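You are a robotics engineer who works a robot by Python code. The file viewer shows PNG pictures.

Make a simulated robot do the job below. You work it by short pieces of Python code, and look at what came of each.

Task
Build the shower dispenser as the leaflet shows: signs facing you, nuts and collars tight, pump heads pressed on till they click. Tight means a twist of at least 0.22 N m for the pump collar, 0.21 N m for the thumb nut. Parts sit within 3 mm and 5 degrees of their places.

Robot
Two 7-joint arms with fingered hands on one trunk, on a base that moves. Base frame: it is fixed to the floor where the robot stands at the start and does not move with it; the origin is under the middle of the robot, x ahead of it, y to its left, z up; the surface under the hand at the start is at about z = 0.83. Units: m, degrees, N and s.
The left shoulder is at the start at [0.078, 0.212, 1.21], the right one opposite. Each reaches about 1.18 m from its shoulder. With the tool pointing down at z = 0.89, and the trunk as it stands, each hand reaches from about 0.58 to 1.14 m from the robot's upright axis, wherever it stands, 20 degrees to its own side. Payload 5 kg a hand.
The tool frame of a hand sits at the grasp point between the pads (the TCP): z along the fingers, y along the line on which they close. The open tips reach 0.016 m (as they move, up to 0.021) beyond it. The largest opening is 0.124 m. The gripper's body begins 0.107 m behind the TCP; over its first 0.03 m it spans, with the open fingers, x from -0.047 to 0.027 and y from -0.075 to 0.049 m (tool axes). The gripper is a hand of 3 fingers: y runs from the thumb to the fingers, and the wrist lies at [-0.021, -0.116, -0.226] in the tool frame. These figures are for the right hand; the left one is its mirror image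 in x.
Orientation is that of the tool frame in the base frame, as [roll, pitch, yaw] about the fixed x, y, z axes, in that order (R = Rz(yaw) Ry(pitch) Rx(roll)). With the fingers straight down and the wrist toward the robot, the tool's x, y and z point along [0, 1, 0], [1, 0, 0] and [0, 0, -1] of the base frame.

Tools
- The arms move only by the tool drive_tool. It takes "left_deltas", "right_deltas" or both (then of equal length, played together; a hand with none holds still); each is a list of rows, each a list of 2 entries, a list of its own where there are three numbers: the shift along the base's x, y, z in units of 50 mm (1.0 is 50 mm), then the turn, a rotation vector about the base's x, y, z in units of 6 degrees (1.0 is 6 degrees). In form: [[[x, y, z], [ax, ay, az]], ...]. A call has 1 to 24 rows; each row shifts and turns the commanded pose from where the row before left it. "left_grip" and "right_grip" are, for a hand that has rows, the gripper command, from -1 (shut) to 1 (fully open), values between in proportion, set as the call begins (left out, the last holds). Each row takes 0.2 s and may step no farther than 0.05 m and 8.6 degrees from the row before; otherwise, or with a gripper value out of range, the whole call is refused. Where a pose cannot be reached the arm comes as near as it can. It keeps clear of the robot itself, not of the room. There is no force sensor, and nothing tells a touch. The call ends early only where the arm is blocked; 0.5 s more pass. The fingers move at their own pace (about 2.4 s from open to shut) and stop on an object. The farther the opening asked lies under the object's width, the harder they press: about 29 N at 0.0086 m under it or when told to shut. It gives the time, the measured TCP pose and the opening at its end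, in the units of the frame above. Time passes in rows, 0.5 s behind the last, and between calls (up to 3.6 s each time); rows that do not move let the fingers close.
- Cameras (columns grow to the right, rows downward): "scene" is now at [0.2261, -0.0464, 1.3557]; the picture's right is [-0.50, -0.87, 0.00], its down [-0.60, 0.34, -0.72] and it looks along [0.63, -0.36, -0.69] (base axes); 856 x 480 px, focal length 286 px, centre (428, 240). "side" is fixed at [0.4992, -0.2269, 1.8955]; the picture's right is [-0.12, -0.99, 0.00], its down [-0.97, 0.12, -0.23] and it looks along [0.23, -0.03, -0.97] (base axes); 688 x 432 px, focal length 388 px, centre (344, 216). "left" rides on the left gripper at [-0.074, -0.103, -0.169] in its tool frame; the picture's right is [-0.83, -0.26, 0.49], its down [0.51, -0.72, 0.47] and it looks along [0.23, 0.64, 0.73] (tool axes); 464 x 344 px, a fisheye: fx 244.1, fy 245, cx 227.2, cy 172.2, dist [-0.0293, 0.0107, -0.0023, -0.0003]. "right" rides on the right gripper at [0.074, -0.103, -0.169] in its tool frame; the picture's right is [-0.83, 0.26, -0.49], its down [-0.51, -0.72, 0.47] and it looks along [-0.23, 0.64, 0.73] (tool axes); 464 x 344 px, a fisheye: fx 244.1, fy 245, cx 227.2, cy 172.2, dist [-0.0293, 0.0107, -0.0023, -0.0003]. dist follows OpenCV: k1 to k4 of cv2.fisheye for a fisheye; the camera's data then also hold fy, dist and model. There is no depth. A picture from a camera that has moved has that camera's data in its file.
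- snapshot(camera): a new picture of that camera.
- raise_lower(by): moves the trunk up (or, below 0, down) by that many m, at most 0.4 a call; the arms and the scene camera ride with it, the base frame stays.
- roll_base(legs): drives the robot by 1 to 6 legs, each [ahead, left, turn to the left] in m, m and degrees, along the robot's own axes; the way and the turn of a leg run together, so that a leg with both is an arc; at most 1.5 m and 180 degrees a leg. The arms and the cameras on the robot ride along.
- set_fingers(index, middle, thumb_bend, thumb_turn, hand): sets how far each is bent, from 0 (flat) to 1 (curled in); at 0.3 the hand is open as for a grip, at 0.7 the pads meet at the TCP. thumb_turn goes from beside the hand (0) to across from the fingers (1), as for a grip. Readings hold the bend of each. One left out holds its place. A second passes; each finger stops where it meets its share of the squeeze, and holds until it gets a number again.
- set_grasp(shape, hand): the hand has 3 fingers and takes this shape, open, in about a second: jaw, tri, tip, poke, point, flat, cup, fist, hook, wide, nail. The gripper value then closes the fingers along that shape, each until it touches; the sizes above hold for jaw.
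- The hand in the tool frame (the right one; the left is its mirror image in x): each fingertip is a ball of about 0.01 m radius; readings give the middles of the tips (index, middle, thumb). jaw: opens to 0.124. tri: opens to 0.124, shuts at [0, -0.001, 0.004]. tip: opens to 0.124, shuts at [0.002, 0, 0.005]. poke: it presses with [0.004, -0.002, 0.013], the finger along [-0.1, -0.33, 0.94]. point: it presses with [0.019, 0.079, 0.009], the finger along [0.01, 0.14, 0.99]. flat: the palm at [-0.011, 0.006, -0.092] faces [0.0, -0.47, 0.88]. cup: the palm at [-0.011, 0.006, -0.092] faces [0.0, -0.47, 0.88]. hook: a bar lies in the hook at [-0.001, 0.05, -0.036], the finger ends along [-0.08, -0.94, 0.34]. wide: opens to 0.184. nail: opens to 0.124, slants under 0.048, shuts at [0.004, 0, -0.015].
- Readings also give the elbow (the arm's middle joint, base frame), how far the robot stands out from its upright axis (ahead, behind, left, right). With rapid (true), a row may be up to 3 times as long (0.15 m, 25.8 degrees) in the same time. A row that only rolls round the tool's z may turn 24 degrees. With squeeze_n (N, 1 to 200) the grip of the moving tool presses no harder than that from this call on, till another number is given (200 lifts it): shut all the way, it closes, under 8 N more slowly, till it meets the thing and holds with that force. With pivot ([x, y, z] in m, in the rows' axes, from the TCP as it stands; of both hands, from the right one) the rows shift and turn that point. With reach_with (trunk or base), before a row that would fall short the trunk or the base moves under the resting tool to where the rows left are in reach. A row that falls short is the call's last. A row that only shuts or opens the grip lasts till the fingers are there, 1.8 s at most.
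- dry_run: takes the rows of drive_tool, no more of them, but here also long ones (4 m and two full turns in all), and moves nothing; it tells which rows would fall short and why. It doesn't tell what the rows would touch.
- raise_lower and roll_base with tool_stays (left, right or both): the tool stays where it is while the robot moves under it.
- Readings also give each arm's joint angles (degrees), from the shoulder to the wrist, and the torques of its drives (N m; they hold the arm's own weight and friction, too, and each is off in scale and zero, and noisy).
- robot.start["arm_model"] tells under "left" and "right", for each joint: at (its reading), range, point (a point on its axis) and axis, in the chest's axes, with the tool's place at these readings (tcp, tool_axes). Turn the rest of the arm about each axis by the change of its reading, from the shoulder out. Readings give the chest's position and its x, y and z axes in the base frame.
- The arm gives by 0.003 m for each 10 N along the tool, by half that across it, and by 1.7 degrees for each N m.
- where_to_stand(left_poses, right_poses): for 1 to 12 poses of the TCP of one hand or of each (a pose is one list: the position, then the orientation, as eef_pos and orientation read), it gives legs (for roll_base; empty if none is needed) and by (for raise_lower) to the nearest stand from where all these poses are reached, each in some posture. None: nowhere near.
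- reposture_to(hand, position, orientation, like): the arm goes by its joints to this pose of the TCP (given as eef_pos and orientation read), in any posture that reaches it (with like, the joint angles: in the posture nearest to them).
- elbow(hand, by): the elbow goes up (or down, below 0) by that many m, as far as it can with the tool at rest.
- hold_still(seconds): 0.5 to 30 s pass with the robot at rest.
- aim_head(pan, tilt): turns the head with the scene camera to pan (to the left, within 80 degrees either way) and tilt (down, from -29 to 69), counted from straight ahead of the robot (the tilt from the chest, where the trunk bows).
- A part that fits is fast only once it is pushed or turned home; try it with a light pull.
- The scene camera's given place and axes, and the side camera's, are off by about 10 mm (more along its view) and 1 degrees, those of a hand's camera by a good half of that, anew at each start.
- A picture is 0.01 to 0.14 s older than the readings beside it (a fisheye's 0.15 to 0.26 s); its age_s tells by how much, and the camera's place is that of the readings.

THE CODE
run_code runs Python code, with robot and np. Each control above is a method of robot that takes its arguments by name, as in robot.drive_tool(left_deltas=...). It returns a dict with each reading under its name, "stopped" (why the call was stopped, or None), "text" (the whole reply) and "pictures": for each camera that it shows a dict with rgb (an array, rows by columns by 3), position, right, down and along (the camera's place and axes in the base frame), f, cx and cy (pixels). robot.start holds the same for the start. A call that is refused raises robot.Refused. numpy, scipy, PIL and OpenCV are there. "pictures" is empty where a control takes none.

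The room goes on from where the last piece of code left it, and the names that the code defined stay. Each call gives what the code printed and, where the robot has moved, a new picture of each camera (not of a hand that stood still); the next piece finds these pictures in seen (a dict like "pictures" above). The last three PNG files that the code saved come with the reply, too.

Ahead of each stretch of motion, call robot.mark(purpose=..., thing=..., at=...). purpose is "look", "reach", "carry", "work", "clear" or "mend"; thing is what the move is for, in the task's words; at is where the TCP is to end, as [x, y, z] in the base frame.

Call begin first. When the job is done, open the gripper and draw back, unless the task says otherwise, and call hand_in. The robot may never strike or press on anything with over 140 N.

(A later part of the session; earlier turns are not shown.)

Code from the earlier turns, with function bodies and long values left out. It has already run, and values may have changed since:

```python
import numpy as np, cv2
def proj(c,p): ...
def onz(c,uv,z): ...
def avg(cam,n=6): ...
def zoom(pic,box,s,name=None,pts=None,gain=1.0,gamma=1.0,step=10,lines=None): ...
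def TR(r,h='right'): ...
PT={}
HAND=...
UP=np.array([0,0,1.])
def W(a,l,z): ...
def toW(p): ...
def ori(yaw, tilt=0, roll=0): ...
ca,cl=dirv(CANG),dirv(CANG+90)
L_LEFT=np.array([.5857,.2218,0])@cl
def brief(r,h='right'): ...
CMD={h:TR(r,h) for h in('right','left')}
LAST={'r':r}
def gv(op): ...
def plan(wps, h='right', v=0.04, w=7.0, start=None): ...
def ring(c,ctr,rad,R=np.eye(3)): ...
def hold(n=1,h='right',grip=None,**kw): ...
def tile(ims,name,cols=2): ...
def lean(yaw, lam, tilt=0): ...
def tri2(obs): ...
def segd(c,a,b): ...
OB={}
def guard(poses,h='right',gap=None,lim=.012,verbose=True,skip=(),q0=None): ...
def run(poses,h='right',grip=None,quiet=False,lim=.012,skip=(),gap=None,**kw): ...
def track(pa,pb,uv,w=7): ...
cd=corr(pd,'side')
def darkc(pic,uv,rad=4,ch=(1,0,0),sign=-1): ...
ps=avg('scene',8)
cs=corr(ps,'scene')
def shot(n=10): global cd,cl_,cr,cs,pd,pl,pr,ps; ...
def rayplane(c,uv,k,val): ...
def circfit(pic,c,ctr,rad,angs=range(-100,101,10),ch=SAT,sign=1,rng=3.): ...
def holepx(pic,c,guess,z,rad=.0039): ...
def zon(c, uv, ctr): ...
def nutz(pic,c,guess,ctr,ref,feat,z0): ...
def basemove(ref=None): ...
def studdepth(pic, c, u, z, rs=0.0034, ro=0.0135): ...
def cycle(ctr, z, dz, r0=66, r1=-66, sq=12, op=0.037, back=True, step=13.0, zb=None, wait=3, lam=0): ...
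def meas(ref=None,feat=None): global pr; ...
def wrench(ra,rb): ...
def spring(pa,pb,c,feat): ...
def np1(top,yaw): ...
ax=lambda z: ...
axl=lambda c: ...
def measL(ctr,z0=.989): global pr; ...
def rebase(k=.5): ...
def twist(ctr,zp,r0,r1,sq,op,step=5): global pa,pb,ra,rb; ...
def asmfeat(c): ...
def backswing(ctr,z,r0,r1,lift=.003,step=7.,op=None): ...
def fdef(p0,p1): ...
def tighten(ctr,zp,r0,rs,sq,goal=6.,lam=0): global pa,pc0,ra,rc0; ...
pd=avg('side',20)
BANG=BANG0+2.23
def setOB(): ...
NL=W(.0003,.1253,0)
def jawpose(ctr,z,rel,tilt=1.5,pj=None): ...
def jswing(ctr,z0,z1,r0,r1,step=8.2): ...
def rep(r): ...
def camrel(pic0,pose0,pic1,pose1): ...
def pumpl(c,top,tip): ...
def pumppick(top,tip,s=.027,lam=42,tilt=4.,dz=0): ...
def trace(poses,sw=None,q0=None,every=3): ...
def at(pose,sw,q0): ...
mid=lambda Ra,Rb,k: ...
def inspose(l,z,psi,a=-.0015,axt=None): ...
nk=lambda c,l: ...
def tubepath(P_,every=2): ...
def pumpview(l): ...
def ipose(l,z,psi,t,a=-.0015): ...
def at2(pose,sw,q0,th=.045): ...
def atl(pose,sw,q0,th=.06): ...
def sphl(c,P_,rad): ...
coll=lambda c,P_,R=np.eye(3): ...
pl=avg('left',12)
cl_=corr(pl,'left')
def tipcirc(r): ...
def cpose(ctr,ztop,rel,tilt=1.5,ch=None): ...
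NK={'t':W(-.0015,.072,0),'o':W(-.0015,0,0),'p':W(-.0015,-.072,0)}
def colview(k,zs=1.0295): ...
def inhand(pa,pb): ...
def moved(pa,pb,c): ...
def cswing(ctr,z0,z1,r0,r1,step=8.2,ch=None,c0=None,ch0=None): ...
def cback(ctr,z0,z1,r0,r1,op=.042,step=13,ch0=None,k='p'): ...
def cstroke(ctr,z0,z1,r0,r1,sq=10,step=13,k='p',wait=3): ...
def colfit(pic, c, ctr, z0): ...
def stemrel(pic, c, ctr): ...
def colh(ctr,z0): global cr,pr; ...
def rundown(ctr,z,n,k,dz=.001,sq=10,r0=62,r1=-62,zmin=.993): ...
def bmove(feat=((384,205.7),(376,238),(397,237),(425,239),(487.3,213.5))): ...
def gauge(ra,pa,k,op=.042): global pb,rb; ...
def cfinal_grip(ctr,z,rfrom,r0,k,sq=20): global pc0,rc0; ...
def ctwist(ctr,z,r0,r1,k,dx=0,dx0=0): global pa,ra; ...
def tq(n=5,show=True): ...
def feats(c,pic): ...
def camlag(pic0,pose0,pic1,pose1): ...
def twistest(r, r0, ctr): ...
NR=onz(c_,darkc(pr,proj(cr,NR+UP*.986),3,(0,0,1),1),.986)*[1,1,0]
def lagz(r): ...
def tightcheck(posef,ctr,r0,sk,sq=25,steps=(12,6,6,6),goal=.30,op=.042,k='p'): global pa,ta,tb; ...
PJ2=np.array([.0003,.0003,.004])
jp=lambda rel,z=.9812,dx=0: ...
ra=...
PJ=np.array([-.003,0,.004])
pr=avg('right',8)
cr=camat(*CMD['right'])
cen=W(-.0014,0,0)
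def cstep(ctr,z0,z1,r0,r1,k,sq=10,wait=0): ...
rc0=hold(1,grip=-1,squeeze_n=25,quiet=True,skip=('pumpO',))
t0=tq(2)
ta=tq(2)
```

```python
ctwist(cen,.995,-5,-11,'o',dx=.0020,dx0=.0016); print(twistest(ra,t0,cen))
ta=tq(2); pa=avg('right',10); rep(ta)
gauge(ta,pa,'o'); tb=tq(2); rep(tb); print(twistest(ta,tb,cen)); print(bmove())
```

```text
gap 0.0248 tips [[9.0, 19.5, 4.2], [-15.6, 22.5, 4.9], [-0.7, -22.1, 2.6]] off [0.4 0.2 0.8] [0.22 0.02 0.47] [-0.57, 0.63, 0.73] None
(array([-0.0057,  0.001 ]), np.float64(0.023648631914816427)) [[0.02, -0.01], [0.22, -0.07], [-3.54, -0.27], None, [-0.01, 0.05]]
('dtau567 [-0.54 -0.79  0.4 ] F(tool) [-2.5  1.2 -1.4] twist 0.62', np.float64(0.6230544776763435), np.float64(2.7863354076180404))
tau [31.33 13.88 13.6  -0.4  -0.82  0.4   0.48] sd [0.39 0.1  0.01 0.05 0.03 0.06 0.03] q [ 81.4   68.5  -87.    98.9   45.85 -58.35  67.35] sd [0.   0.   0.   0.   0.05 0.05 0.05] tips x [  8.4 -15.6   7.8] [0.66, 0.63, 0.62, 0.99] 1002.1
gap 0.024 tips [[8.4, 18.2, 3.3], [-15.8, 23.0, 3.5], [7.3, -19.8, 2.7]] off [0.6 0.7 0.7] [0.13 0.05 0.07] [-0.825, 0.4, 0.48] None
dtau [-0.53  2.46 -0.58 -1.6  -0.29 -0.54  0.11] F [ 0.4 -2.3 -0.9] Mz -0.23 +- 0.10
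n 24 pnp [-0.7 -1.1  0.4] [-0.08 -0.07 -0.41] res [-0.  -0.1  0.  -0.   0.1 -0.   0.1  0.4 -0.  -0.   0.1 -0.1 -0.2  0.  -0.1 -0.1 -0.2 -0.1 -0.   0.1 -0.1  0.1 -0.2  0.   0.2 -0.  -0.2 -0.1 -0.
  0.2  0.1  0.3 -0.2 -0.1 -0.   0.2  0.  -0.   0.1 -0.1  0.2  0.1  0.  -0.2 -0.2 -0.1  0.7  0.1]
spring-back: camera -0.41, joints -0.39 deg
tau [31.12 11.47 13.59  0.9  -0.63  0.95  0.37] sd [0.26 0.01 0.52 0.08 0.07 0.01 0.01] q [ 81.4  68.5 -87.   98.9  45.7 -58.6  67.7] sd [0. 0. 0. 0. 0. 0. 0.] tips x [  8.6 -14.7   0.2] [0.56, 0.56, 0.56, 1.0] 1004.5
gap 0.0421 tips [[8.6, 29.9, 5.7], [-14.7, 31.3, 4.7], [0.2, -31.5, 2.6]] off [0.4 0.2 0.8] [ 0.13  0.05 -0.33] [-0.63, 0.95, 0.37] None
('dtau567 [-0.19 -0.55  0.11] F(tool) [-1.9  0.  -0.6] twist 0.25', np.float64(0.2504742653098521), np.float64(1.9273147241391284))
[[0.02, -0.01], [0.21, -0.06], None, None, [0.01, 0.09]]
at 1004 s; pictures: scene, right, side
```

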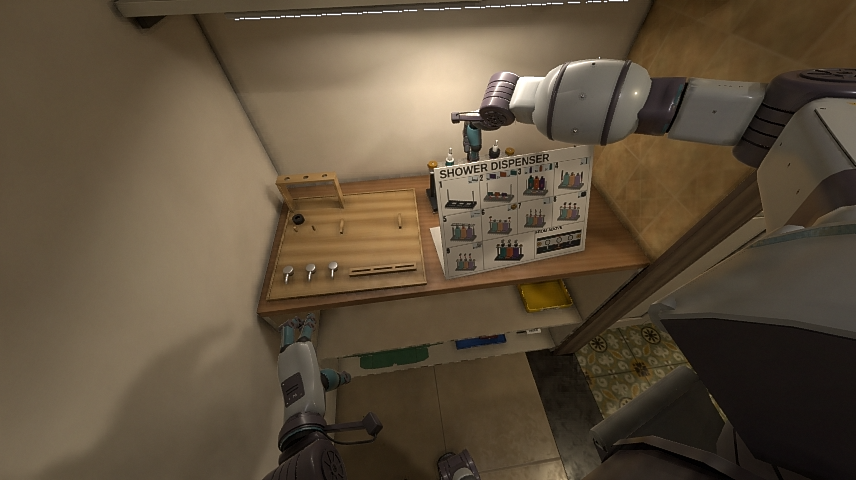

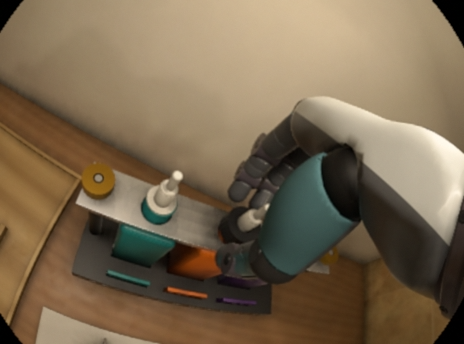

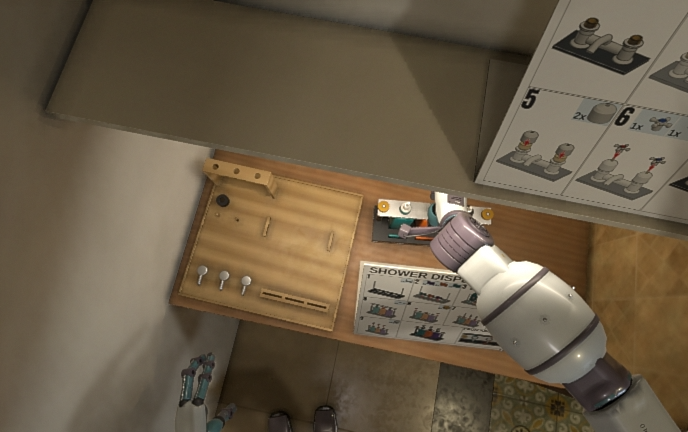

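```python
print({k:np.round(v,3).tolist() for k,v in PT.items()})
print({k:(np.round(a,3).tolist(),np.round(b,3).tolist(),r_) for k,(a,b,r_) in OB.items()})
brief(LAST['r']); brief(LAST['r'],'left')
```

```text
{'R index': [0.651, -0.369, 1.098], 'R middle': [0.654, -0.394, 1.097], 'base FL': [0.694, -0.333, 0.837], 'colA': [0.845, 0.063, 0.855], 'colB': [0.659, -0.178, 0.855], 'colC': [0.617, -0.134, 0.855], 'foot BL': [0.634, -0.295, 0.834], 'head1': [0.657, 0.123, 0.859], 'head2': [0.636, 0.067, 0.859], 'head3': [0.615, 0.01, 0.859], 'leaf BL': [0.449, -0.253, 0.833], 'leaf TL': [0.595, -0.286, 1.095], 'nut1': [0.872, -0.011, 0.854], 'nut2': [0.851, -0.162, 0.854], 'orange top': [0.766, -0.225, 0.984], 'plate BL': [0.787, 0.118, 0.851], 'plate BR': [0.698, -0.145, 0.852], 'plate FL': [0.742, 0.126, 0.849], 'plate FR': [0.655, -0.133, 0.848], 'plate h1': [0.743, 0.06, 0.85], 'plate h2': [0.72, -0.008, 0.85], 'plate h3': [0.697, -0.076, 0.85], 'plate hL': [0.76, 0.11, 0.85], 'plate hR': [0.68, -0.127, 0.85], 'pump1 tip': [0.762, -0.027, 0.841], 'pump1 top': [0.91, -0.082, 0.853], 'pump2 tip': [0.688, -0.238, 0.842], 'pump2 top': [0.572, -0.134, 0.856], 'pump3 tip': [0.838, -0.208, 0.842], 'pump3 top': [0.732, -0.091, 0.856], 'purple top': [0.793, -0.107, 0.984], 'rack h1': [0.899, 0.045, 0.963], 'rack h2': [0.88, -0.006, 0.964], 'rack h3': [0.862, -0.058, 0.963], 'sp1top': [0.806, 0.08, 0.945], 'sp2top': [0.787, 0.028, 0.945], 'studL top': [0.751, -0.36, 0.986], 'teal top': [0.58, -0.196, 0.985], 'tray BR': [0.816, -0.326, 0.842], 'tray FL': [0.602, 0.194, 0.842], 'tray FR': [0.461, -0.199, 0.842], 'leaf BR': [0.352, -0.652, 0.843], 'leaf TR': [0.501, -0.697, 1.093], 'i2': [0.631, -0.197, 1.024], 'm2': [0.626, -0.22, 1.024], 'base BRt': [0.724, -0.625, 0.856], 'foot BR':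 [0.541, -0.705, 0.834], 'p1 BR': [0.757, -0.443, 0.856], 'p1 FL': [0.719, -0.381, 0.856], 'p1 FR': [0.706, -0.43, 0.856], 'p2 BL': [0.752, -0.462, 0.856], 'p2 BR': [0.74, -0.512, 0.856], 'p2 FL': [0.702, -0.45, 0.855], 'p2 FR': [0.689, -0.5, 0.855], 'p3 BL': [0.734, -0.533, 0.856], 'p3 BR': [0.723, -0.583, 0.856], 'p3 FL': [0.685, -0.521, 0.855], 'p3 FR': [0.672, -0.571, 0.856], 's2 BL': [0.683, -0.446, 0.855], 's2 BR': [0.67, -0.496, 0.856], 's2 FL': [0.677, -0.444, 0.856], 's2 FR': [0.665, -0.495, 0.855], 's3 BL': [0.666, -0.515, 0.856], 's3 BR': [0.653, -0.566, 0.856], 's3 FL': [0.66, -0.514, 0.856], 'studR top': [0.691, -0.603, 0.986]}
{'rackF': ([0.838, -0.081, 0.963], [0.895, 0.079, 0.963], 0.004), 'rackB': ([0.866, -0.091, 0.963], [0.923, 0.068, 0.963], 0.004), 'rackR': ([0.839, -0.078, 0.839], [0.839, -0.078, 0.963], 0.005), 'rackL': ([0.894, 0.076, 0.839], [0.894, 0.076, 0.963], 0.005), 'studL': ([0.741, -0.359, 0.839], [0.741, -0.359, 0.986], 0.004), 'studR': ([0.691, -0.604, 0.839], [0.691, -0.604, 0.986], 0.004), 'purple': ([0.702, -0.552, 0.839], [0.702, -0.552, 0.94], 0.024), 'purpleN': ([0.702, -0.552, 0.839], [0.702, -0.552, 0.98], 0.013), 'orange': ([0.716, -0.481, 0.839], [0.716, -0.481, 0.94], 0.024), 'orangeN': ([0.716, -0.481, 0.839], [0.716, -0.481, 0.98], 0.013), 'teal': ([0.731, -0.411, 0.839], [0.731, -0.411, 0.94], 0.024), 'tealN': ([0.731, -0.411, 0.839], [0.731, -0.411, 0.98], 0.013), 'pumpT': ([0.729, -0.41, 0.99], [0.729, -0.41, 1.032], 0.007), 'pumpO': ([0.715, -0.481, 0.99], [0.715, -0.481, 1.032], 0.007), 'pumpP': ([0.7, -0.551, 0.99], [0.7, -0.551, 1.032], 0.007), 'colP': ([0.7, -0.551, 0.98], [0.7, -0.551, 0.99], 0.0165)}
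stopped: None | t 1004.5 | pos [0.7176, -0.4774, 0.9948] [178.6, -0.1, 67.1] gap 0.0421 bend [0.56, 0.56, 0.56, 1.0]
  q [81.4, 68.5, -87.0, 98.9, 45.7, -58.6, 67.7] elbow [0.2099, -0.6431, 1.3123] chest [-0.0092, 0.0006, 1.3751] pitch 8.6
  clear {'leaf': 0.071, 'shelf': 0.098, 'back': 0.072, 'right': 0.083} sw 94
stopped: None | t 1004.5 | pos [0.3788, 0.074, 0.9137] [151.1, 17.0, 94.8] gap 0.1236 bend [0.3, 0.3, 0.3, 0.97]
  q [-34.2, -14.5, -9.5, 141.0, -3.4, -32.5, 3.6] elbow [-0.2789, 0.0843, 1.0049] chest [-0.0092, 0.0006, 1.3751] pitch 8.6
  clear {} sw 38
at 1004 s; pictures: none, as the robot has not moved
```

```python
shot(12)
u=proj(cd,PT['colA']); v=proj(cs,PT['colA']); w_=proj(cl_,PT['colA']); print(u,v,w_)
tile([zoom(pd,(u[0]-45,u[1]-55,u[0]+65,u[1]+45),7,gamma=.7),zoom(ps,(v[0]-45,v[1]-55,v[0]+65,v[1]+45),7,gamma=.7)],'a.png')
zoom(pl,(0,0,464,344),2.2,'b.png',gamma=.7,step=50)
```

```text
[221.9067 199.3103] [297.3965 217.0841] [250.0069 132.5784]
at 1004 s; pictures: a.png, b.png
```

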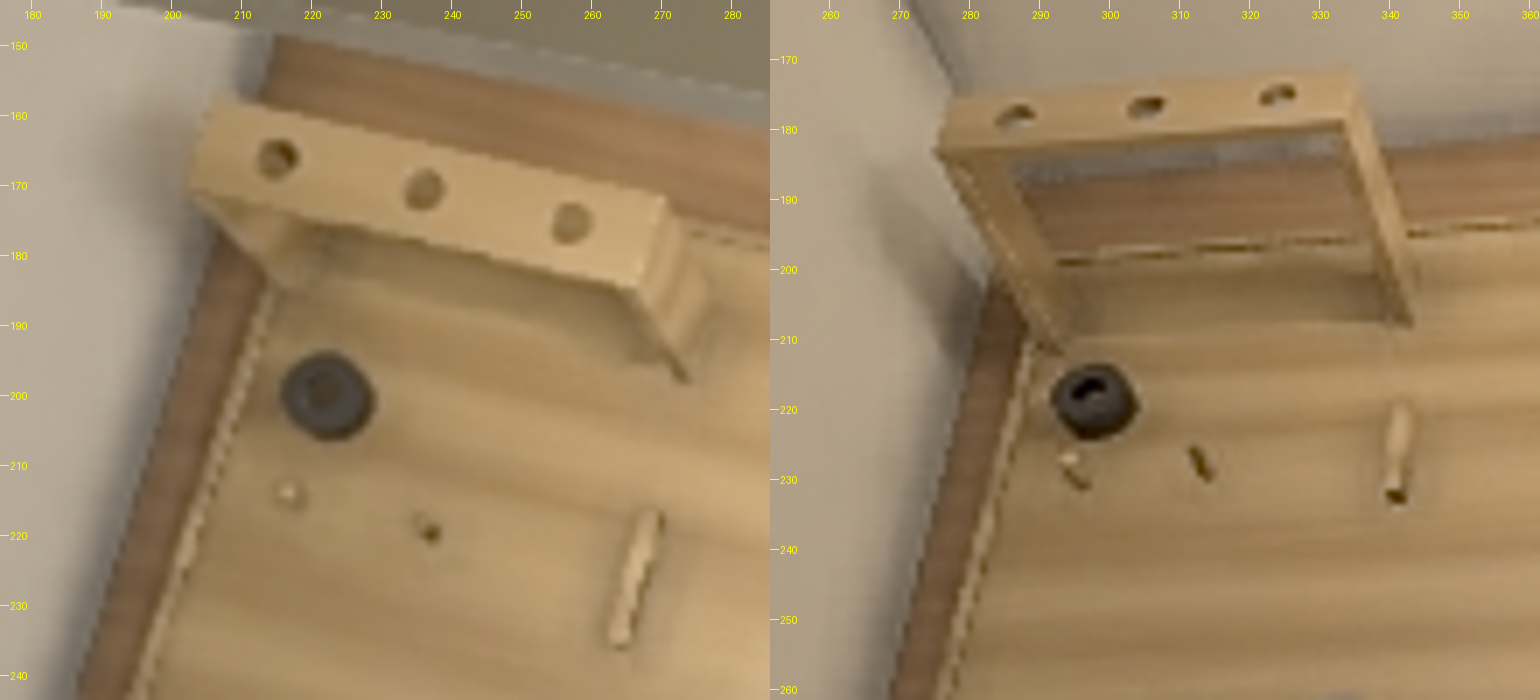

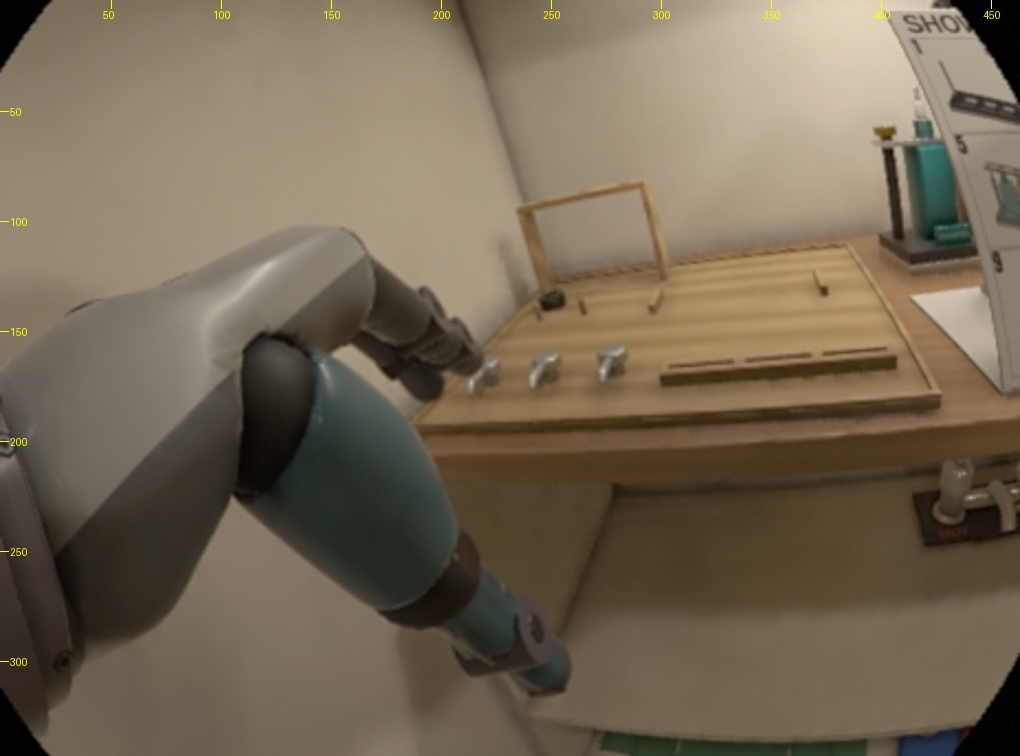

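```python
print(HAND, L_LEFT, np.degrees(np.arctan2(cl[1],cl[0])))
ud=darkc(pd,(222.3,200.3),9,ch=(1,1,0)); us=darkc(ps,(298,219),9,ch=(1,1,0)); ul=darkc(pl,(251,136),8,ch=(1,1,0)); print(ud,us,ul)
print(tri2([(cd,ud),(cs,us),(cl_,ul)]))
for c_,u_ in ((cd,ud),(cs,us),(cl_,ul)): print(onz(c_,u_,.8463).round(4))
CA=np.array([.845,.063,0])
q0=LAST['r']['right_joint angles']
for psi in (45,55,65,75):
    for lam in (8,12):
        R=lean(psi,lam,1.5); p=CA+UP*.8515-R@PJ
        for sw in (100,120,135):
            print(psi,lam,sw,at2((p,R),sw,[60,70,-90,60,60,-30,0],th=.04))
```

```text
[((-0.018, -0.083, -0.182), 0.036), ((-0.015, -0.055, -0.15), 0.036), ((-0.01, -0.03, -0.128), 0.033), ((-0.008, 0, -0.107), 0.03), ((-0.004, 0.022, -0.092), 0.026), ((0.074, -0.112, -0.18), 0.02), ((0.04, -0.098, -0.185), 0.012), ((0, -0.035, -0.09), 0.022), ((0, -0.045, -0.06), 0.018)] 0.3944879524010833 71.7
[222.3134 200.3642] [297.8791 219.2832] [250.7232 136.9356]
(array([0.8462, 0.0653, 0.8428]), [array([ 0.1, -0.2]), array([0.2, 0.3]), array([-0.3, -0.2])])
[0.8447 0.0647 0.8463]
[0.8442 0.065  0.8463]
[0.8321 0.0636 0.8463]
45 8 100 [  85   16 -106   64   66  -31   17] e0 {'left': 0.02, 'rackF': 0.017, 'rackL': 0.014}
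45 8 120 [  94   11 -125   64   75  -20   26] e0 {'left': 0.02, 'rackF': 0.017, 'rackL': 0.014}
45 8 135 [ 100    6 -139   64   82  -12   31] e0 {'left': 0.02, 'rackF': 0.017, 'rackL': 0.014}
45 12 100 [  85   15 -106   66   58  -32   23] e0 {'left': 0.017, 'rackF': 0.023, 'rackL': 0.019}
45 12 120 [  95   11 -125   66   63  -23   35] e0 {'left': 0.017, 'rackF': 0.023, 'rackL': 0.019}
45 12 135 [ 100    6 -139   66   65  -15   47] e0 {'left': 0.017, 'rackF': 0.023, 'rackL': 0.019}
55 8 100 [  85   16 -105   61   83  -28   -7] e0 {'left': 0.021, 'rackF': 0.018, 'rackL': 0.018}
55 8 120 [  94   12 -125   61  101  -18   -8] e0 {'left': 0.021, 'rackF': 0.018, 'rackL': 0.018}
55 8 135 [  99    7 -139   61  126  -10  -21] e0 {'left': 0.021, 'rackF': 0.018, 'rackL': 0.018}
55 12 100 [  85   16 -105   64   72  -28    2] e0 {'left': 0.019, 'rackF': 0.026, 'rackL': 0.024}
55 12 120 [  94   12 -125   64   83  -17    8] e0 {'left': 0.019, 'rackF': 0.026, 'rackL': 0.024}
55 12 135 [ 100    7 -139   64   95   -9    8] e0 {'left': 0.019, 'rackF': 0.026, 'rackL': 0.024}
65 8 100 [  84   15 -104   57  101  -29  -33] e0 {'left': 0.023, 'rackF': 0.018, 'rackL': 0.022}
65 8 120 [  93   11 -124   57  128  -20  -42] e0 {'left': 0.023, 'rackF': 0.018, 'rackL': 0.022}
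65 8 135 [  98    7 -138   57  159  -16  -62] e0 {'left': 0.023, 'rackF': 0.018, 'rackL': 0.022}
65 12 100 [  85   16 -105   61   91  -27  -25] e0 {'left': 0.022, 'rackF': 0.026, 'rackL': 0.028}
65 12 120 [  94   12 -125   61  114  -17  -31] e0 {'left': 0.022, 'rackF': 0.026, 'rackL': 0.028}
65 12 135 [  99    7 -139   61  147  -11  -51] e0 {'left': 0.022, 'rackF': 0.026, 'rackL': 0.028}
75 8 100 [  84   14 -104   52  117  -34  -55] e0 {'left': 0.025, 'rackF': 0.017, 'rackL': 0.025}
75 8 120 [  92   10 -124   52  145  -27  -67] e0 {'left': 0.025, 'rackF': 0.017, 'rackL': 0.025}
75 8 135 [  96    6 -137   52  164  -25  -80] e25 {'left': 0.03, 'rackF': 0.015, 'rackL': 0.026}
75 12 100 [  84   15 -104   56  109  -30  -50] e0 {'left': 0.025, 'rackF': 0.025, 'rackL': 0.032}
75 12 120 [  93   11 -124   56  138  -22  -62] e0 {'left': 0.025, 'rackF': 0.025, 'rackL': 0.032}
75 12 135 [  98    7 -138   56  164  -19  -80] e17 {'left': 0.028, 'rackF': 0.024, 'rackL': 0.032}
at 1004 s; pictures: none, as the robot has not moved
```

```python
print(PJ2,toW(NL),toW(NR))
L_=lambda c:[ring(c,NL*[1,1,0]+UP*.9858,.015),ring(c,NL*[1,1,0]+UP*.9858,.003),ring(c,NK['t']*[1,1,0]+UP*1.0295,.0035),ring(c,NK['t']*[1,1,0]+UP*.992,.012)]
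u=proj(cr,NL*[1,1,0]+UP*.9858); v=proj(cd,NL*[1,1,0]+UP*.9858)
tile([zoom(pr,(u[0]-30,u[1]-35,u[0]+100,u[1]+55),6,lines=L_(cr),gamma=.7),zoom(pd,(v[0]-15,v[1]-15,v[0]+35,v[1]+20),15,lines=L_(cd),gamma=.9)],'a.png')
for rel in (15,0,-15): print(at2(jawpose(NL,.9812,rel,pj=PJ2),94,LAST['r']['right_joint angles']))
```

```text
[0.0003 0.0003 0.004 ] [0.0003 0.1253 0.    ] [ 0.0002 -0.1234  0.    ]
[ 83  62 -90  98  53 -48  47] e0 {'pumpT': 0.036}
[ 84  61 -91 100  45 -58  66] e0 {'pumpT': 0.037}
[ 85  58 -92 101  41 -69  82] e0 {'pumpT': 0.033}
at 1004 s; pictures: a.png
```

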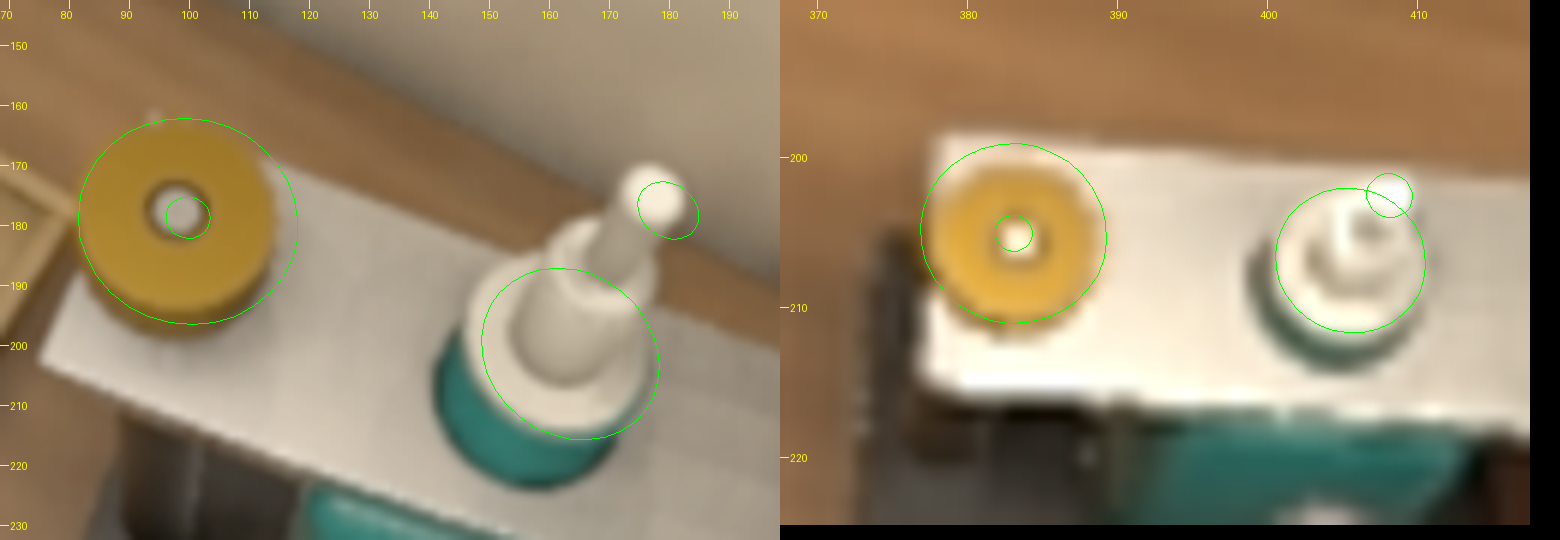

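```python
NLc=NL*[1,1,0]+(W(0,.0008,0)-W(0,0,0))*[1,1,0]
g=jawpose(NLc,.9812,12,pj=PJ2)
robot.mark(purpose='reach',thing='left thumb nut',at=list(map(float,g[0])))
p0,R0=CMD['right']
wps=[(p0+UP*.058,R0,.03),(g[0]*[1,1,0]+UP*1.056,g[1],.04),(g[0]+UP*.02,g[1],.03),(g[0],g[1],.012)]
P_=plan(wps)
for p,R in P_: print(toW(p).round(3),end=' ')
r=run(P_,lim=.008,skip=('pumpO','orangeN'))
shot(10); print(bmove())
L_=lambda c:[ring(c,NLc+UP*.9858,.0135),ring(c,NLc+UP*.9858,.003)]
zoom(pr,(180,170,300,290),7,'a.png',lines=L_(cr),gamma=.7)
```

```text
[0.    0.004 1.003] [0.    0.004 1.027] [0.    0.013 1.047] [0.    0.04  1.053] [0.    0.074 1.054] [0.    0.107 1.054] [-0.     0.124  1.041] [-0.     0.126  1.017] [-0.     0.126  0.999] [-0.     0.126  0.989] [-0.     0.126  0.985] guard n 11 q [82, 62, -88, 99, 51, -50, 50] err 0.0 {'shelf': (0.041, 5), 'pumpT': (0.038, 10)}
stopped: None | t 1007.0 | pos [0.7418, -0.359, 0.9858] [178.6, 0.1, 90.3] gap 0.0421 bend [0.56, 0.56, 0.56, 1.0]
  q [81.5, 61.8, -87.3, 98.6, 50.9, -50.7, 50.3] elbow [0.2553, -0.6156, 1.2982] chest [-0.009, 0.0007, 1.375] pitch 8.6
  clear {'leaf': 0.054, 'back': 0.086} sw 93
  off cmd mm [ 0.6 -1.   0.6] deg [-0.1   0.1  -0.13]
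[None, None, None, None, [0.0, 0.08]]
at 1007 s; pictures: scene, right, side, a.png
```

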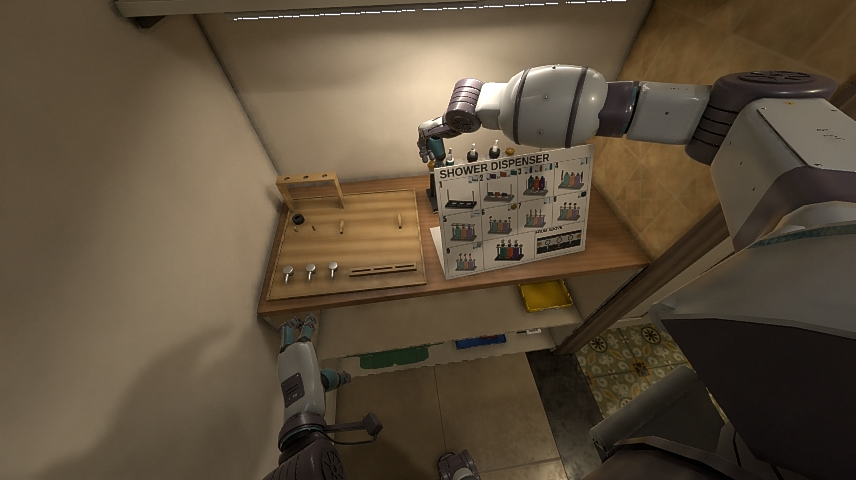

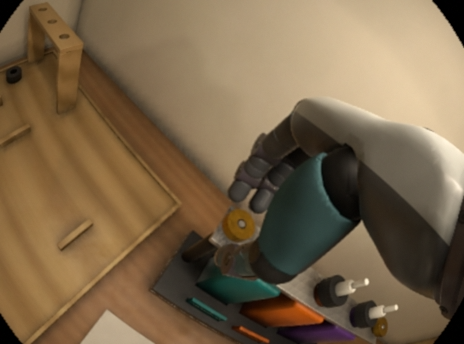

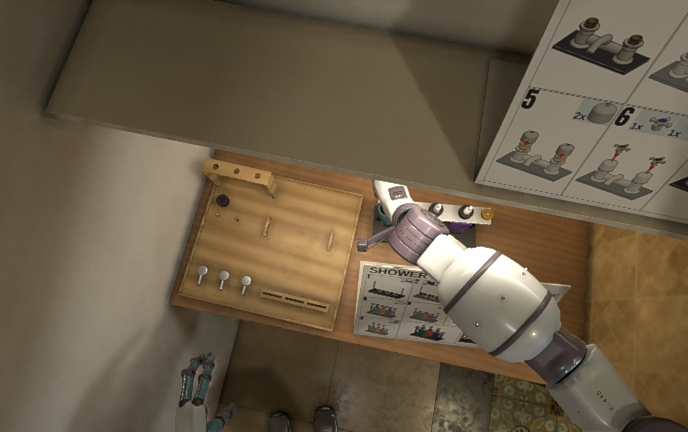

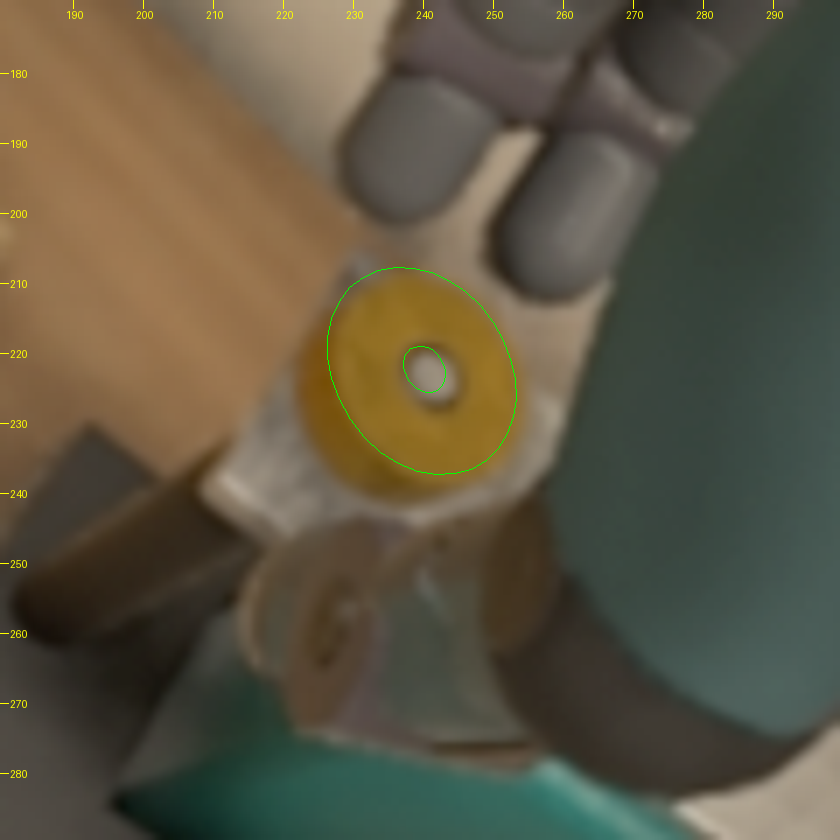

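```python
robot.mark(purpose='work',thing='left thumb nut',at=list(map(float,g[0])))
plA=avg('left',10)
def lmove():
    p_=avg('left',10); return [np.round(track(plA,p_,uv,6)[0]-uv,2).tolist() for uv in ((405,108),(414,117),(430,106))]
topen=LAST['r']
rc0=hold(1,grip=-1,squeeze_n=25,quiet=True); rep(rc0); print(tipcirc(rc0),lmove())
t0=tq(1)
def ntwist(r0,r1,dx0,dx):
    global ra
    P_=[jawpose(NLc,.9812,r0+(r1-r0)*k,pj=PJ2-[dx0+(dx-dx0)*k,0,0]) for k in (.3,.7,1.)]
    ra=run(P_,quiet=True); rep(ra); print(tipcirc(ra),lmove(),twistest(ra,t0,NLc)[0])
ntwist(12,6,0,.0006)
if ra['right_joint torques'][6]<.6 and ra['right_fingertips'][2][0]<.002: ntwist(6,0,.0006,.0012)
```

```text
gap 0.0215 tips [[8.3, 19.7, 5.8], [-15.8, 20.9, 4.3], [0.2, -23.1, 3.5]] off [ 0.6 -0.9  0.4] [-0.1  -0.4  -0.13] [-0.34, 0.85, 0.33] None
(array([-0.0048,  0.    ]), np.float64(0.0236317584391261)) [[0.06, -0.12], [0.06, -0.03], [-0.14, -0.13]]
tau [34.29 11.51 13.06  2.22 -0.27  0.8   0.28] sd [0. 0. 0. 0. 0. 0. 0.] q [ 81.3  61.9 -87.2  98.8  50.3 -50.4  50.6] sd [0. 0. 0. 0. 0. 0. 0.] tips x [  8.3 -15.8   0.2] [0.63, 0.62, 0.62, 1.0] 1009.1
gap 0.0208 tips [[7.8, 18.5, 4.6], [-14.5, 21.4, 5.4], [-1.7, -22.7, 3.6]] off [1.6 0.3 0.2] [ 0.25 -0.53 -0.03] [-0.39, 0.41, 0.16] None
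(array([-0.0059, -0.    ]), np.float64(0.02306914013523495)) [[0.17, -0.11], [0.05, -0.02], [0.17, -0.1]] dtau567 [-0.12 -0.39 -0.12] F(tool) [-1.6  0.   1.2] twist -0.04
gap 0.0209 tips [[8.1, 17.7, 5.6], [-14.5, 21.4, 5.4], [-2.6, -23.3, 3.2]] off [2.4 0.1 0.9] [ 0.31 -0.47  0.37] [-0.17, 0.54, 0.21] None
(array([-0.0065, -0.0004]), np.float64(0.02322883609792989)) [[0.16, -0.1], [-0.06, -0.1], [0.12, -0.12]] dtau567 [ 0.1  -0.26 -0.07] F(tool) [-0.9 -1.2 -0.4] twist -0.02
at 1011 s; pictures: scene, right, side
```

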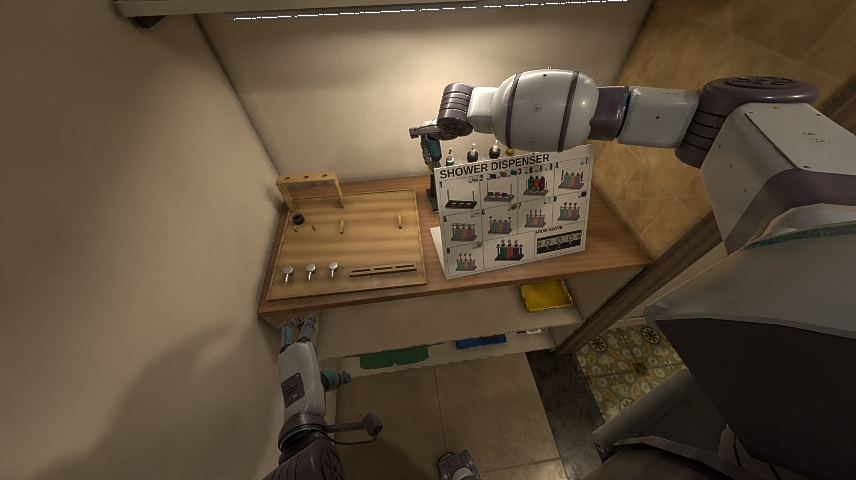

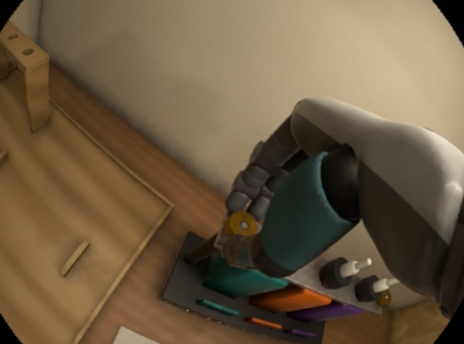

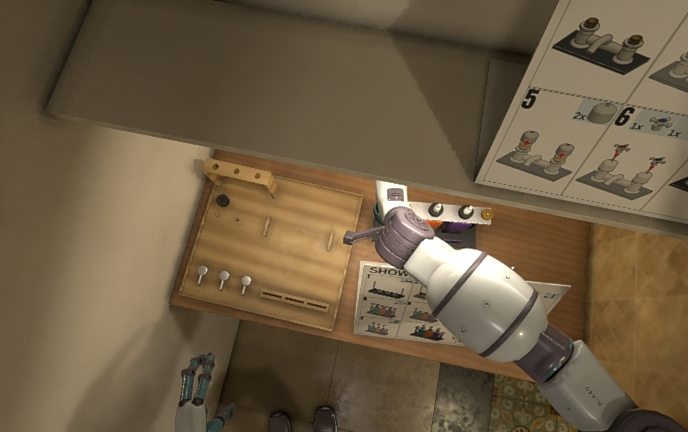

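```python
ntwist(0,-6,.0012,.0018)
ta=tq(1); rep(ta); print(twistest(ta,t0,NLc)[0])
```

```text
gap 0.0207 tips [[7.8, 15.1, 3.7], [-15.3, 24.1, 5.9], [-4.3, -22.7, 3.2]] off [ 2.5 -0.1  0.9] [ 0.13 -0.25  0.37] [-0.61, 0.06, 0.48] None
(array([-0.0112,  0.0004]), np.float64(0.024083534002870298)) [[0.15, -0.13], [0.06, -0.05], [0.1, -0.22]] dtau567 [-0.34 -0.74  0.2 ] F(tool) [-2.4  0.5 -0.9] twist 0.38
tau [35.05 13.88 12.8   0.01 -0.64  0.04  0.42] sd [0. 0. 0. 0. 0. 0. 0.] q [ 81.   59.4 -86.5 100.6  42.  -63.   71.3] sd [0. 0. 0. 0. 0. 0. 0.] tips x [  8.4 -15.3  -4.3] [0.68, 0.6, 0.62, 1.0] 1012.3
gap 0.021 tips [[8.4, 14.7, 3.6], [-15.3, 24.1, 5.9], [-4.3, -22.7, 3.2]] off [ 2.3 -0.4  1. ] [ 0.04 -0.22  0.37] [-0.64, 0.04, 0.42] None
dtau567 [-0.37 -0.76  0.14] F(tool) [-2.7  1.  -0.1] twist 0.32
at 1012 s; pictures: scene, right, side
```

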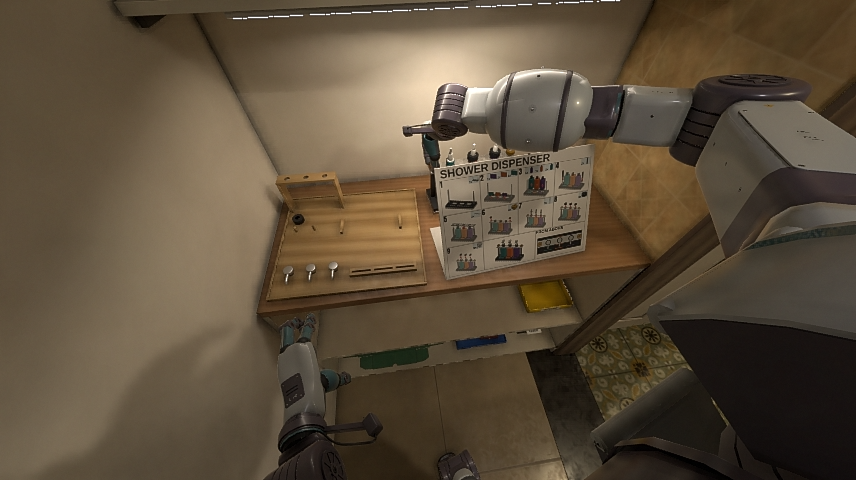

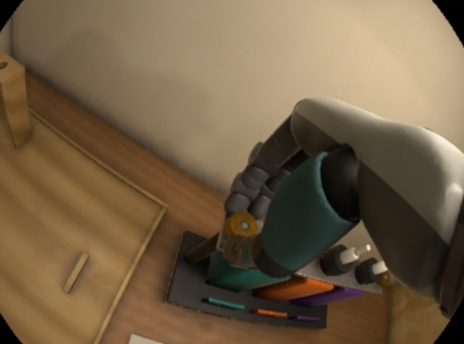

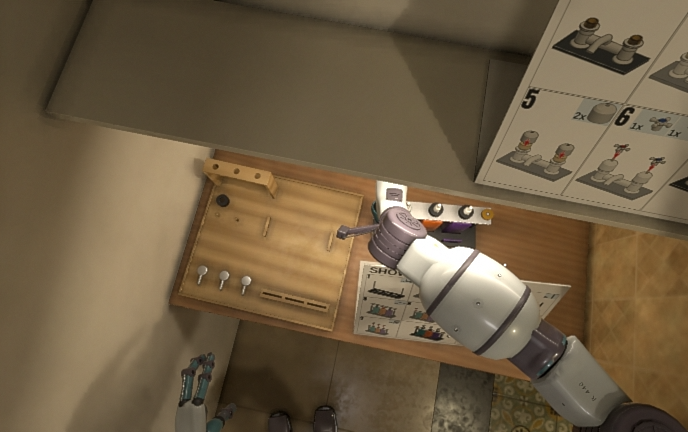

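```python
pa=avg('right',10)
gauge(ta,pa,'t'); tb=tq(1); rep(tb); print(twistest(ta,tb,NLc)[0],lmove(),bmove())
```

```text
dtau [-0.34  4.81 -0.56 -2.04  0.06 -0.81  0.09] F [-1.7 -2.5 -0.1] Mz -0.28 +- 0.10
n 8 pnp [-0.4 -1.2 -0.3] [-0.03  0.34 -0.55] res [-0.1 -0.2  0.2  0.   0.  -0.  -0.1  0.1  0.1 -0.  -0.3 -0.1  0.2  0.  -0.   0.1]
spring-back: camera -0.55, joints -0.53 deg
tau [34.89  9.09 13.6   2.36 -0.75  0.85  0.44] sd [0. 0. 0. 0. 0. 0. 0.] q [ 81.1  59.2 -86.5 100.5  42.3 -63.7  71.5] sd [0. 0. 0. 0. 0. 0. 0.] tips x [  8.3 -15.1   0.2] [0.56, 0.56, 0.55, 1.0] 1014.3
gap 0.0425 tips [[8.3, 32.0, 4.9], [-15.1, 31.0, 4.5], [0.2, -31.8, 3.1]] off [ 1.1 -1.1 -0.8] [ 0.22  0.03 -0.23] [-0.75, 0.85, 0.44] None
dtau567 [ 0.11 -0.81 -0.02] F(tool) [-2.8 -1.3  0.3] twist 0.17 [[0.05, 0.02], [-0.06, -0.06], [-0.19, 0.06]] [None, None, None, None, [-0.01, 0.06]]
at 1014 s; pictures: scene, right, side
```

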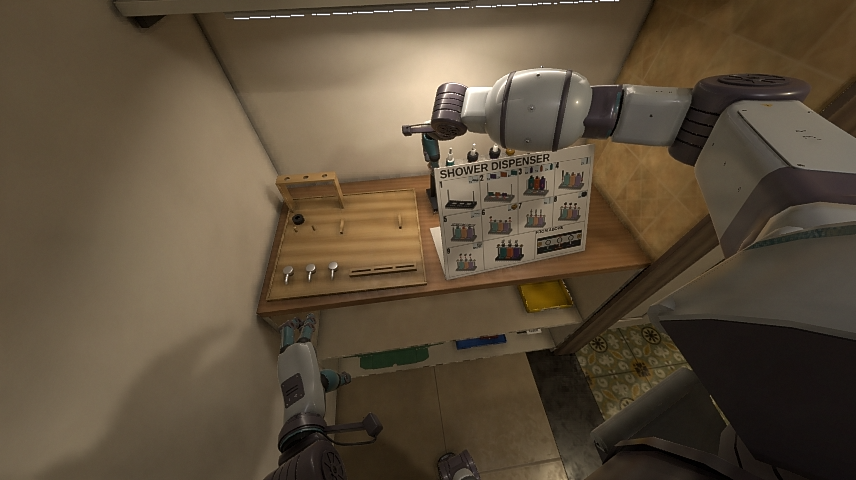

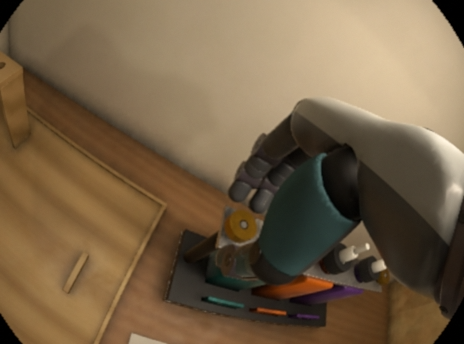

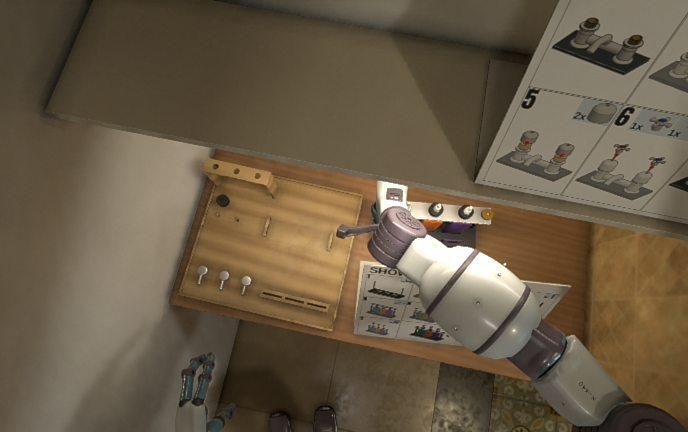

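```python
CA=np.array([.8446,.0649,0.])
FING=[((.008,.034,.004),.011),((-.016,.034,.004),.011),((0,-.034,.003),.011),((.008,.052,-.022),.012),((-.016,.052,-.022),.012),((.008,.055,-.05),.013),((-.016,.055,-.05),.013),((.005,.042,-.075),.016),((-.018,.042,-.075),.016),((0,-.046,-.028),.013)]
OB2={'peg1':(np.array([.805,.08,.839]),np.array([.805,.08,.865]),.003),'peg2':(np.array([.787,.028,.839]),np.array([.787,.028,.865]),.003)}
def fclear(poses,th=.03):
    w={}
    for i,(p,R) in enumerate(poses):
        cs_=np.array([p+R@np.array(c) for c,_ in FING]); rs_=np.array([r_ for _,r_ in FING])
        d={k:(segd(cs_,a_,b_)-rs_-r_).min() for k,(a_,b_,r_) in {**OB,**OB2}.items()}; d['left']=(L_LEFT-cs_@cl-rs_).min()
        for k,v in d.items():
            if v<w.get(k,(th,))[0]: w[k]=(round(float(v),3),i)
    return w
RA=lean(65,6,1.5); gA=(CA+UP*.8513-RA@PJ,RA)
p0,R0=CMD['right']
hv=gA[0]-RA[:,2]*.035
wps=[(p0+UP*.035,R0,.025),(W(-.005,.19,1.03),ori(BANG+15,1.5),.04),(np.array([.76,-.13,1.02]),ori(40,1.5),.045),(np.array([.80,.02,.99]),lean(62,6,1.5),.045),(gA[0]-RA[:,2]*.085+np.array([-.008,0,0]),RA,.035),(hv,RA,.02)]
P_=plan(wps)
print(guard(P_),fclear(P_),fclear([gA])); q=trace(P_,every=2); print(at2(gA,None,q))
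```

```text
guard n 20 q [79, 17, -88, 60, 88, -40, -30] err 0.0 {'left': (0.022, 19), 'rackF': (0.027, 19), 'rackL': (0.026, 19), 'pumpT': (0.043, 0)}
True {'studL': (0.019, 0), 'tealN': (0.026, 0), 'left': (-0.0, 19), 'rackF': (0.017, 19), 'rackL': (0.015, 19), 'peg2': (0.029, 19)} {'rackF': (0.026, 0), 'rackL': (0.011, 0), 'peg2': (0.02, 0), 'left': (-0.001, 0)}
0 [ 0.742 -0.356  0.993] [ 82  59 -86 101  43 -64  71] e0 sw91 {}
2 [ 0.744 -0.341  1.023] [ 84  60 -86 102  46 -63  66] e0 sw90 {}
4 [ 0.748 -0.3    1.029] [ 85  58 -86 102  51 -57  53] e0 sw90 {}
6 [ 0.753 -0.243  1.027] [ 86  55 -87 100  57 -52  40] e0 sw90 {}
8 [ 0.757 -0.183  1.023] [ 86  50 -88  97  65 -48  26] e0 sw90 {}
10 [ 0.764 -0.118  1.017] [ 87  44 -89  93  74 -45  11] e0 sw89 {}
12 [ 0.785 -0.037  1.001] [ 87  35 -89  85  79 -44  -3] e0 sw88 {}
14 [0.807 0.033 0.975] [ 85  26 -89  76  84 -43 -16] e0 sw87 {}
16 [0.826 0.067 0.931] [ 82  20 -89  66  87 -42 -24] e0 sw85 {'left': 0.026}
18 [0.836 0.067 0.896] [ 80  17 -88  61  88 -40 -29] e0 sw85 {'left': 0.022}
19 [0.838 0.067 0.89 ] [ 79  17 -88  60  88 -40 -30] e0 sw84 {'left': 0.022}
[ 77  15 -88  55  90 -39 -34] e0 {'leaf': 0.037, 'left': 0.021, 'rackF': 0.015, 'rackL': 0.019}
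at 1014 s; pictures: none, as the robot has not moved
```

```python
robot.mark(purpose='reach',thing='pump collar',at=list(map(float,gA[0])))
wps=[(p0+UP*.035,R0,.025),(W(-.005,.19,1.03),ori(BANG+15,1.5),.04),(np.array([.76,-.13,1.02]),ori(40,1.5),.045),(np.array([.80,.01,.98]),RA,.045),(np.array([.818,.04,.925]),RA,.035)]
P_=plan(wps); print(fclear(P_))
r=run(P_,grip=gv(.038)); rep(r)
shot(12)
p,R=TR(r)
ax=lambda c:[[proj(c,p+R@np.array([.008,y,z])) for z in np.linspace(.015,-.11,8)] for y in (.04,.05,.06,.07)]+[[proj(c,p+R@np.array([.008,y,z])) for y in (.0,.04,.07)] for z in (0,-.05,-.1)]
u=proj(cl_,p+UP*.03); v=proj(cs,p+UP*.03)
tile([zoom(pl,(u[0]-50,u[1]-50,u[0]+50,u[1]+60),7,lines=ax(cl_),gamma=.7),zoom(ps,(v[0]-50,v[1]-50,v[0]+50,v[1]+60),7,lines=ax(cs),gamma=.7)],'a.png')
```

```text
{'studL': (0.019, 0), 'tealN': (0.026, 0), 'rackF': (0.026, 15), 'rackL': (0.025, 16)}
guard n 17 q [82, 23, -89, 69, 87, -41, -25] err 0.0 {'pumpT': (0.043, 0)}
stopped: None | t 1018.2 | pos [0.8199, 0.0397, 0.9255] [178.4, 5.9, 154.5] gap 0.0383 bend [0.58, 0.58, 0.58, 1.0]
  q [81.5, 22.7, -88.3, 68.8, 86.3, -41.4, -24.5] elbow [0.4484, -0.3616, 1.2367] chest [-0.0088, -0.0006, 1.3749] pitch 8.9
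  clear {'leaf': 0.055, 'left': 0.054} sw 85
  off cmd mm [ 1.9 -0.3  0.5] deg [ 0.12  0.05 -0.33]
gap 0.0383 tips [[9.0, 28.3, 4.6], [-15.4, 29.3, 4.3], [0.7, -29.5, 3.6]] off [ 1.9 -0.3  0.5] [ 0.12  0.05 -0.33] [0.52, 1.42, 0.35] None
at 1018 s; pictures: scene, right, side, a.png
```

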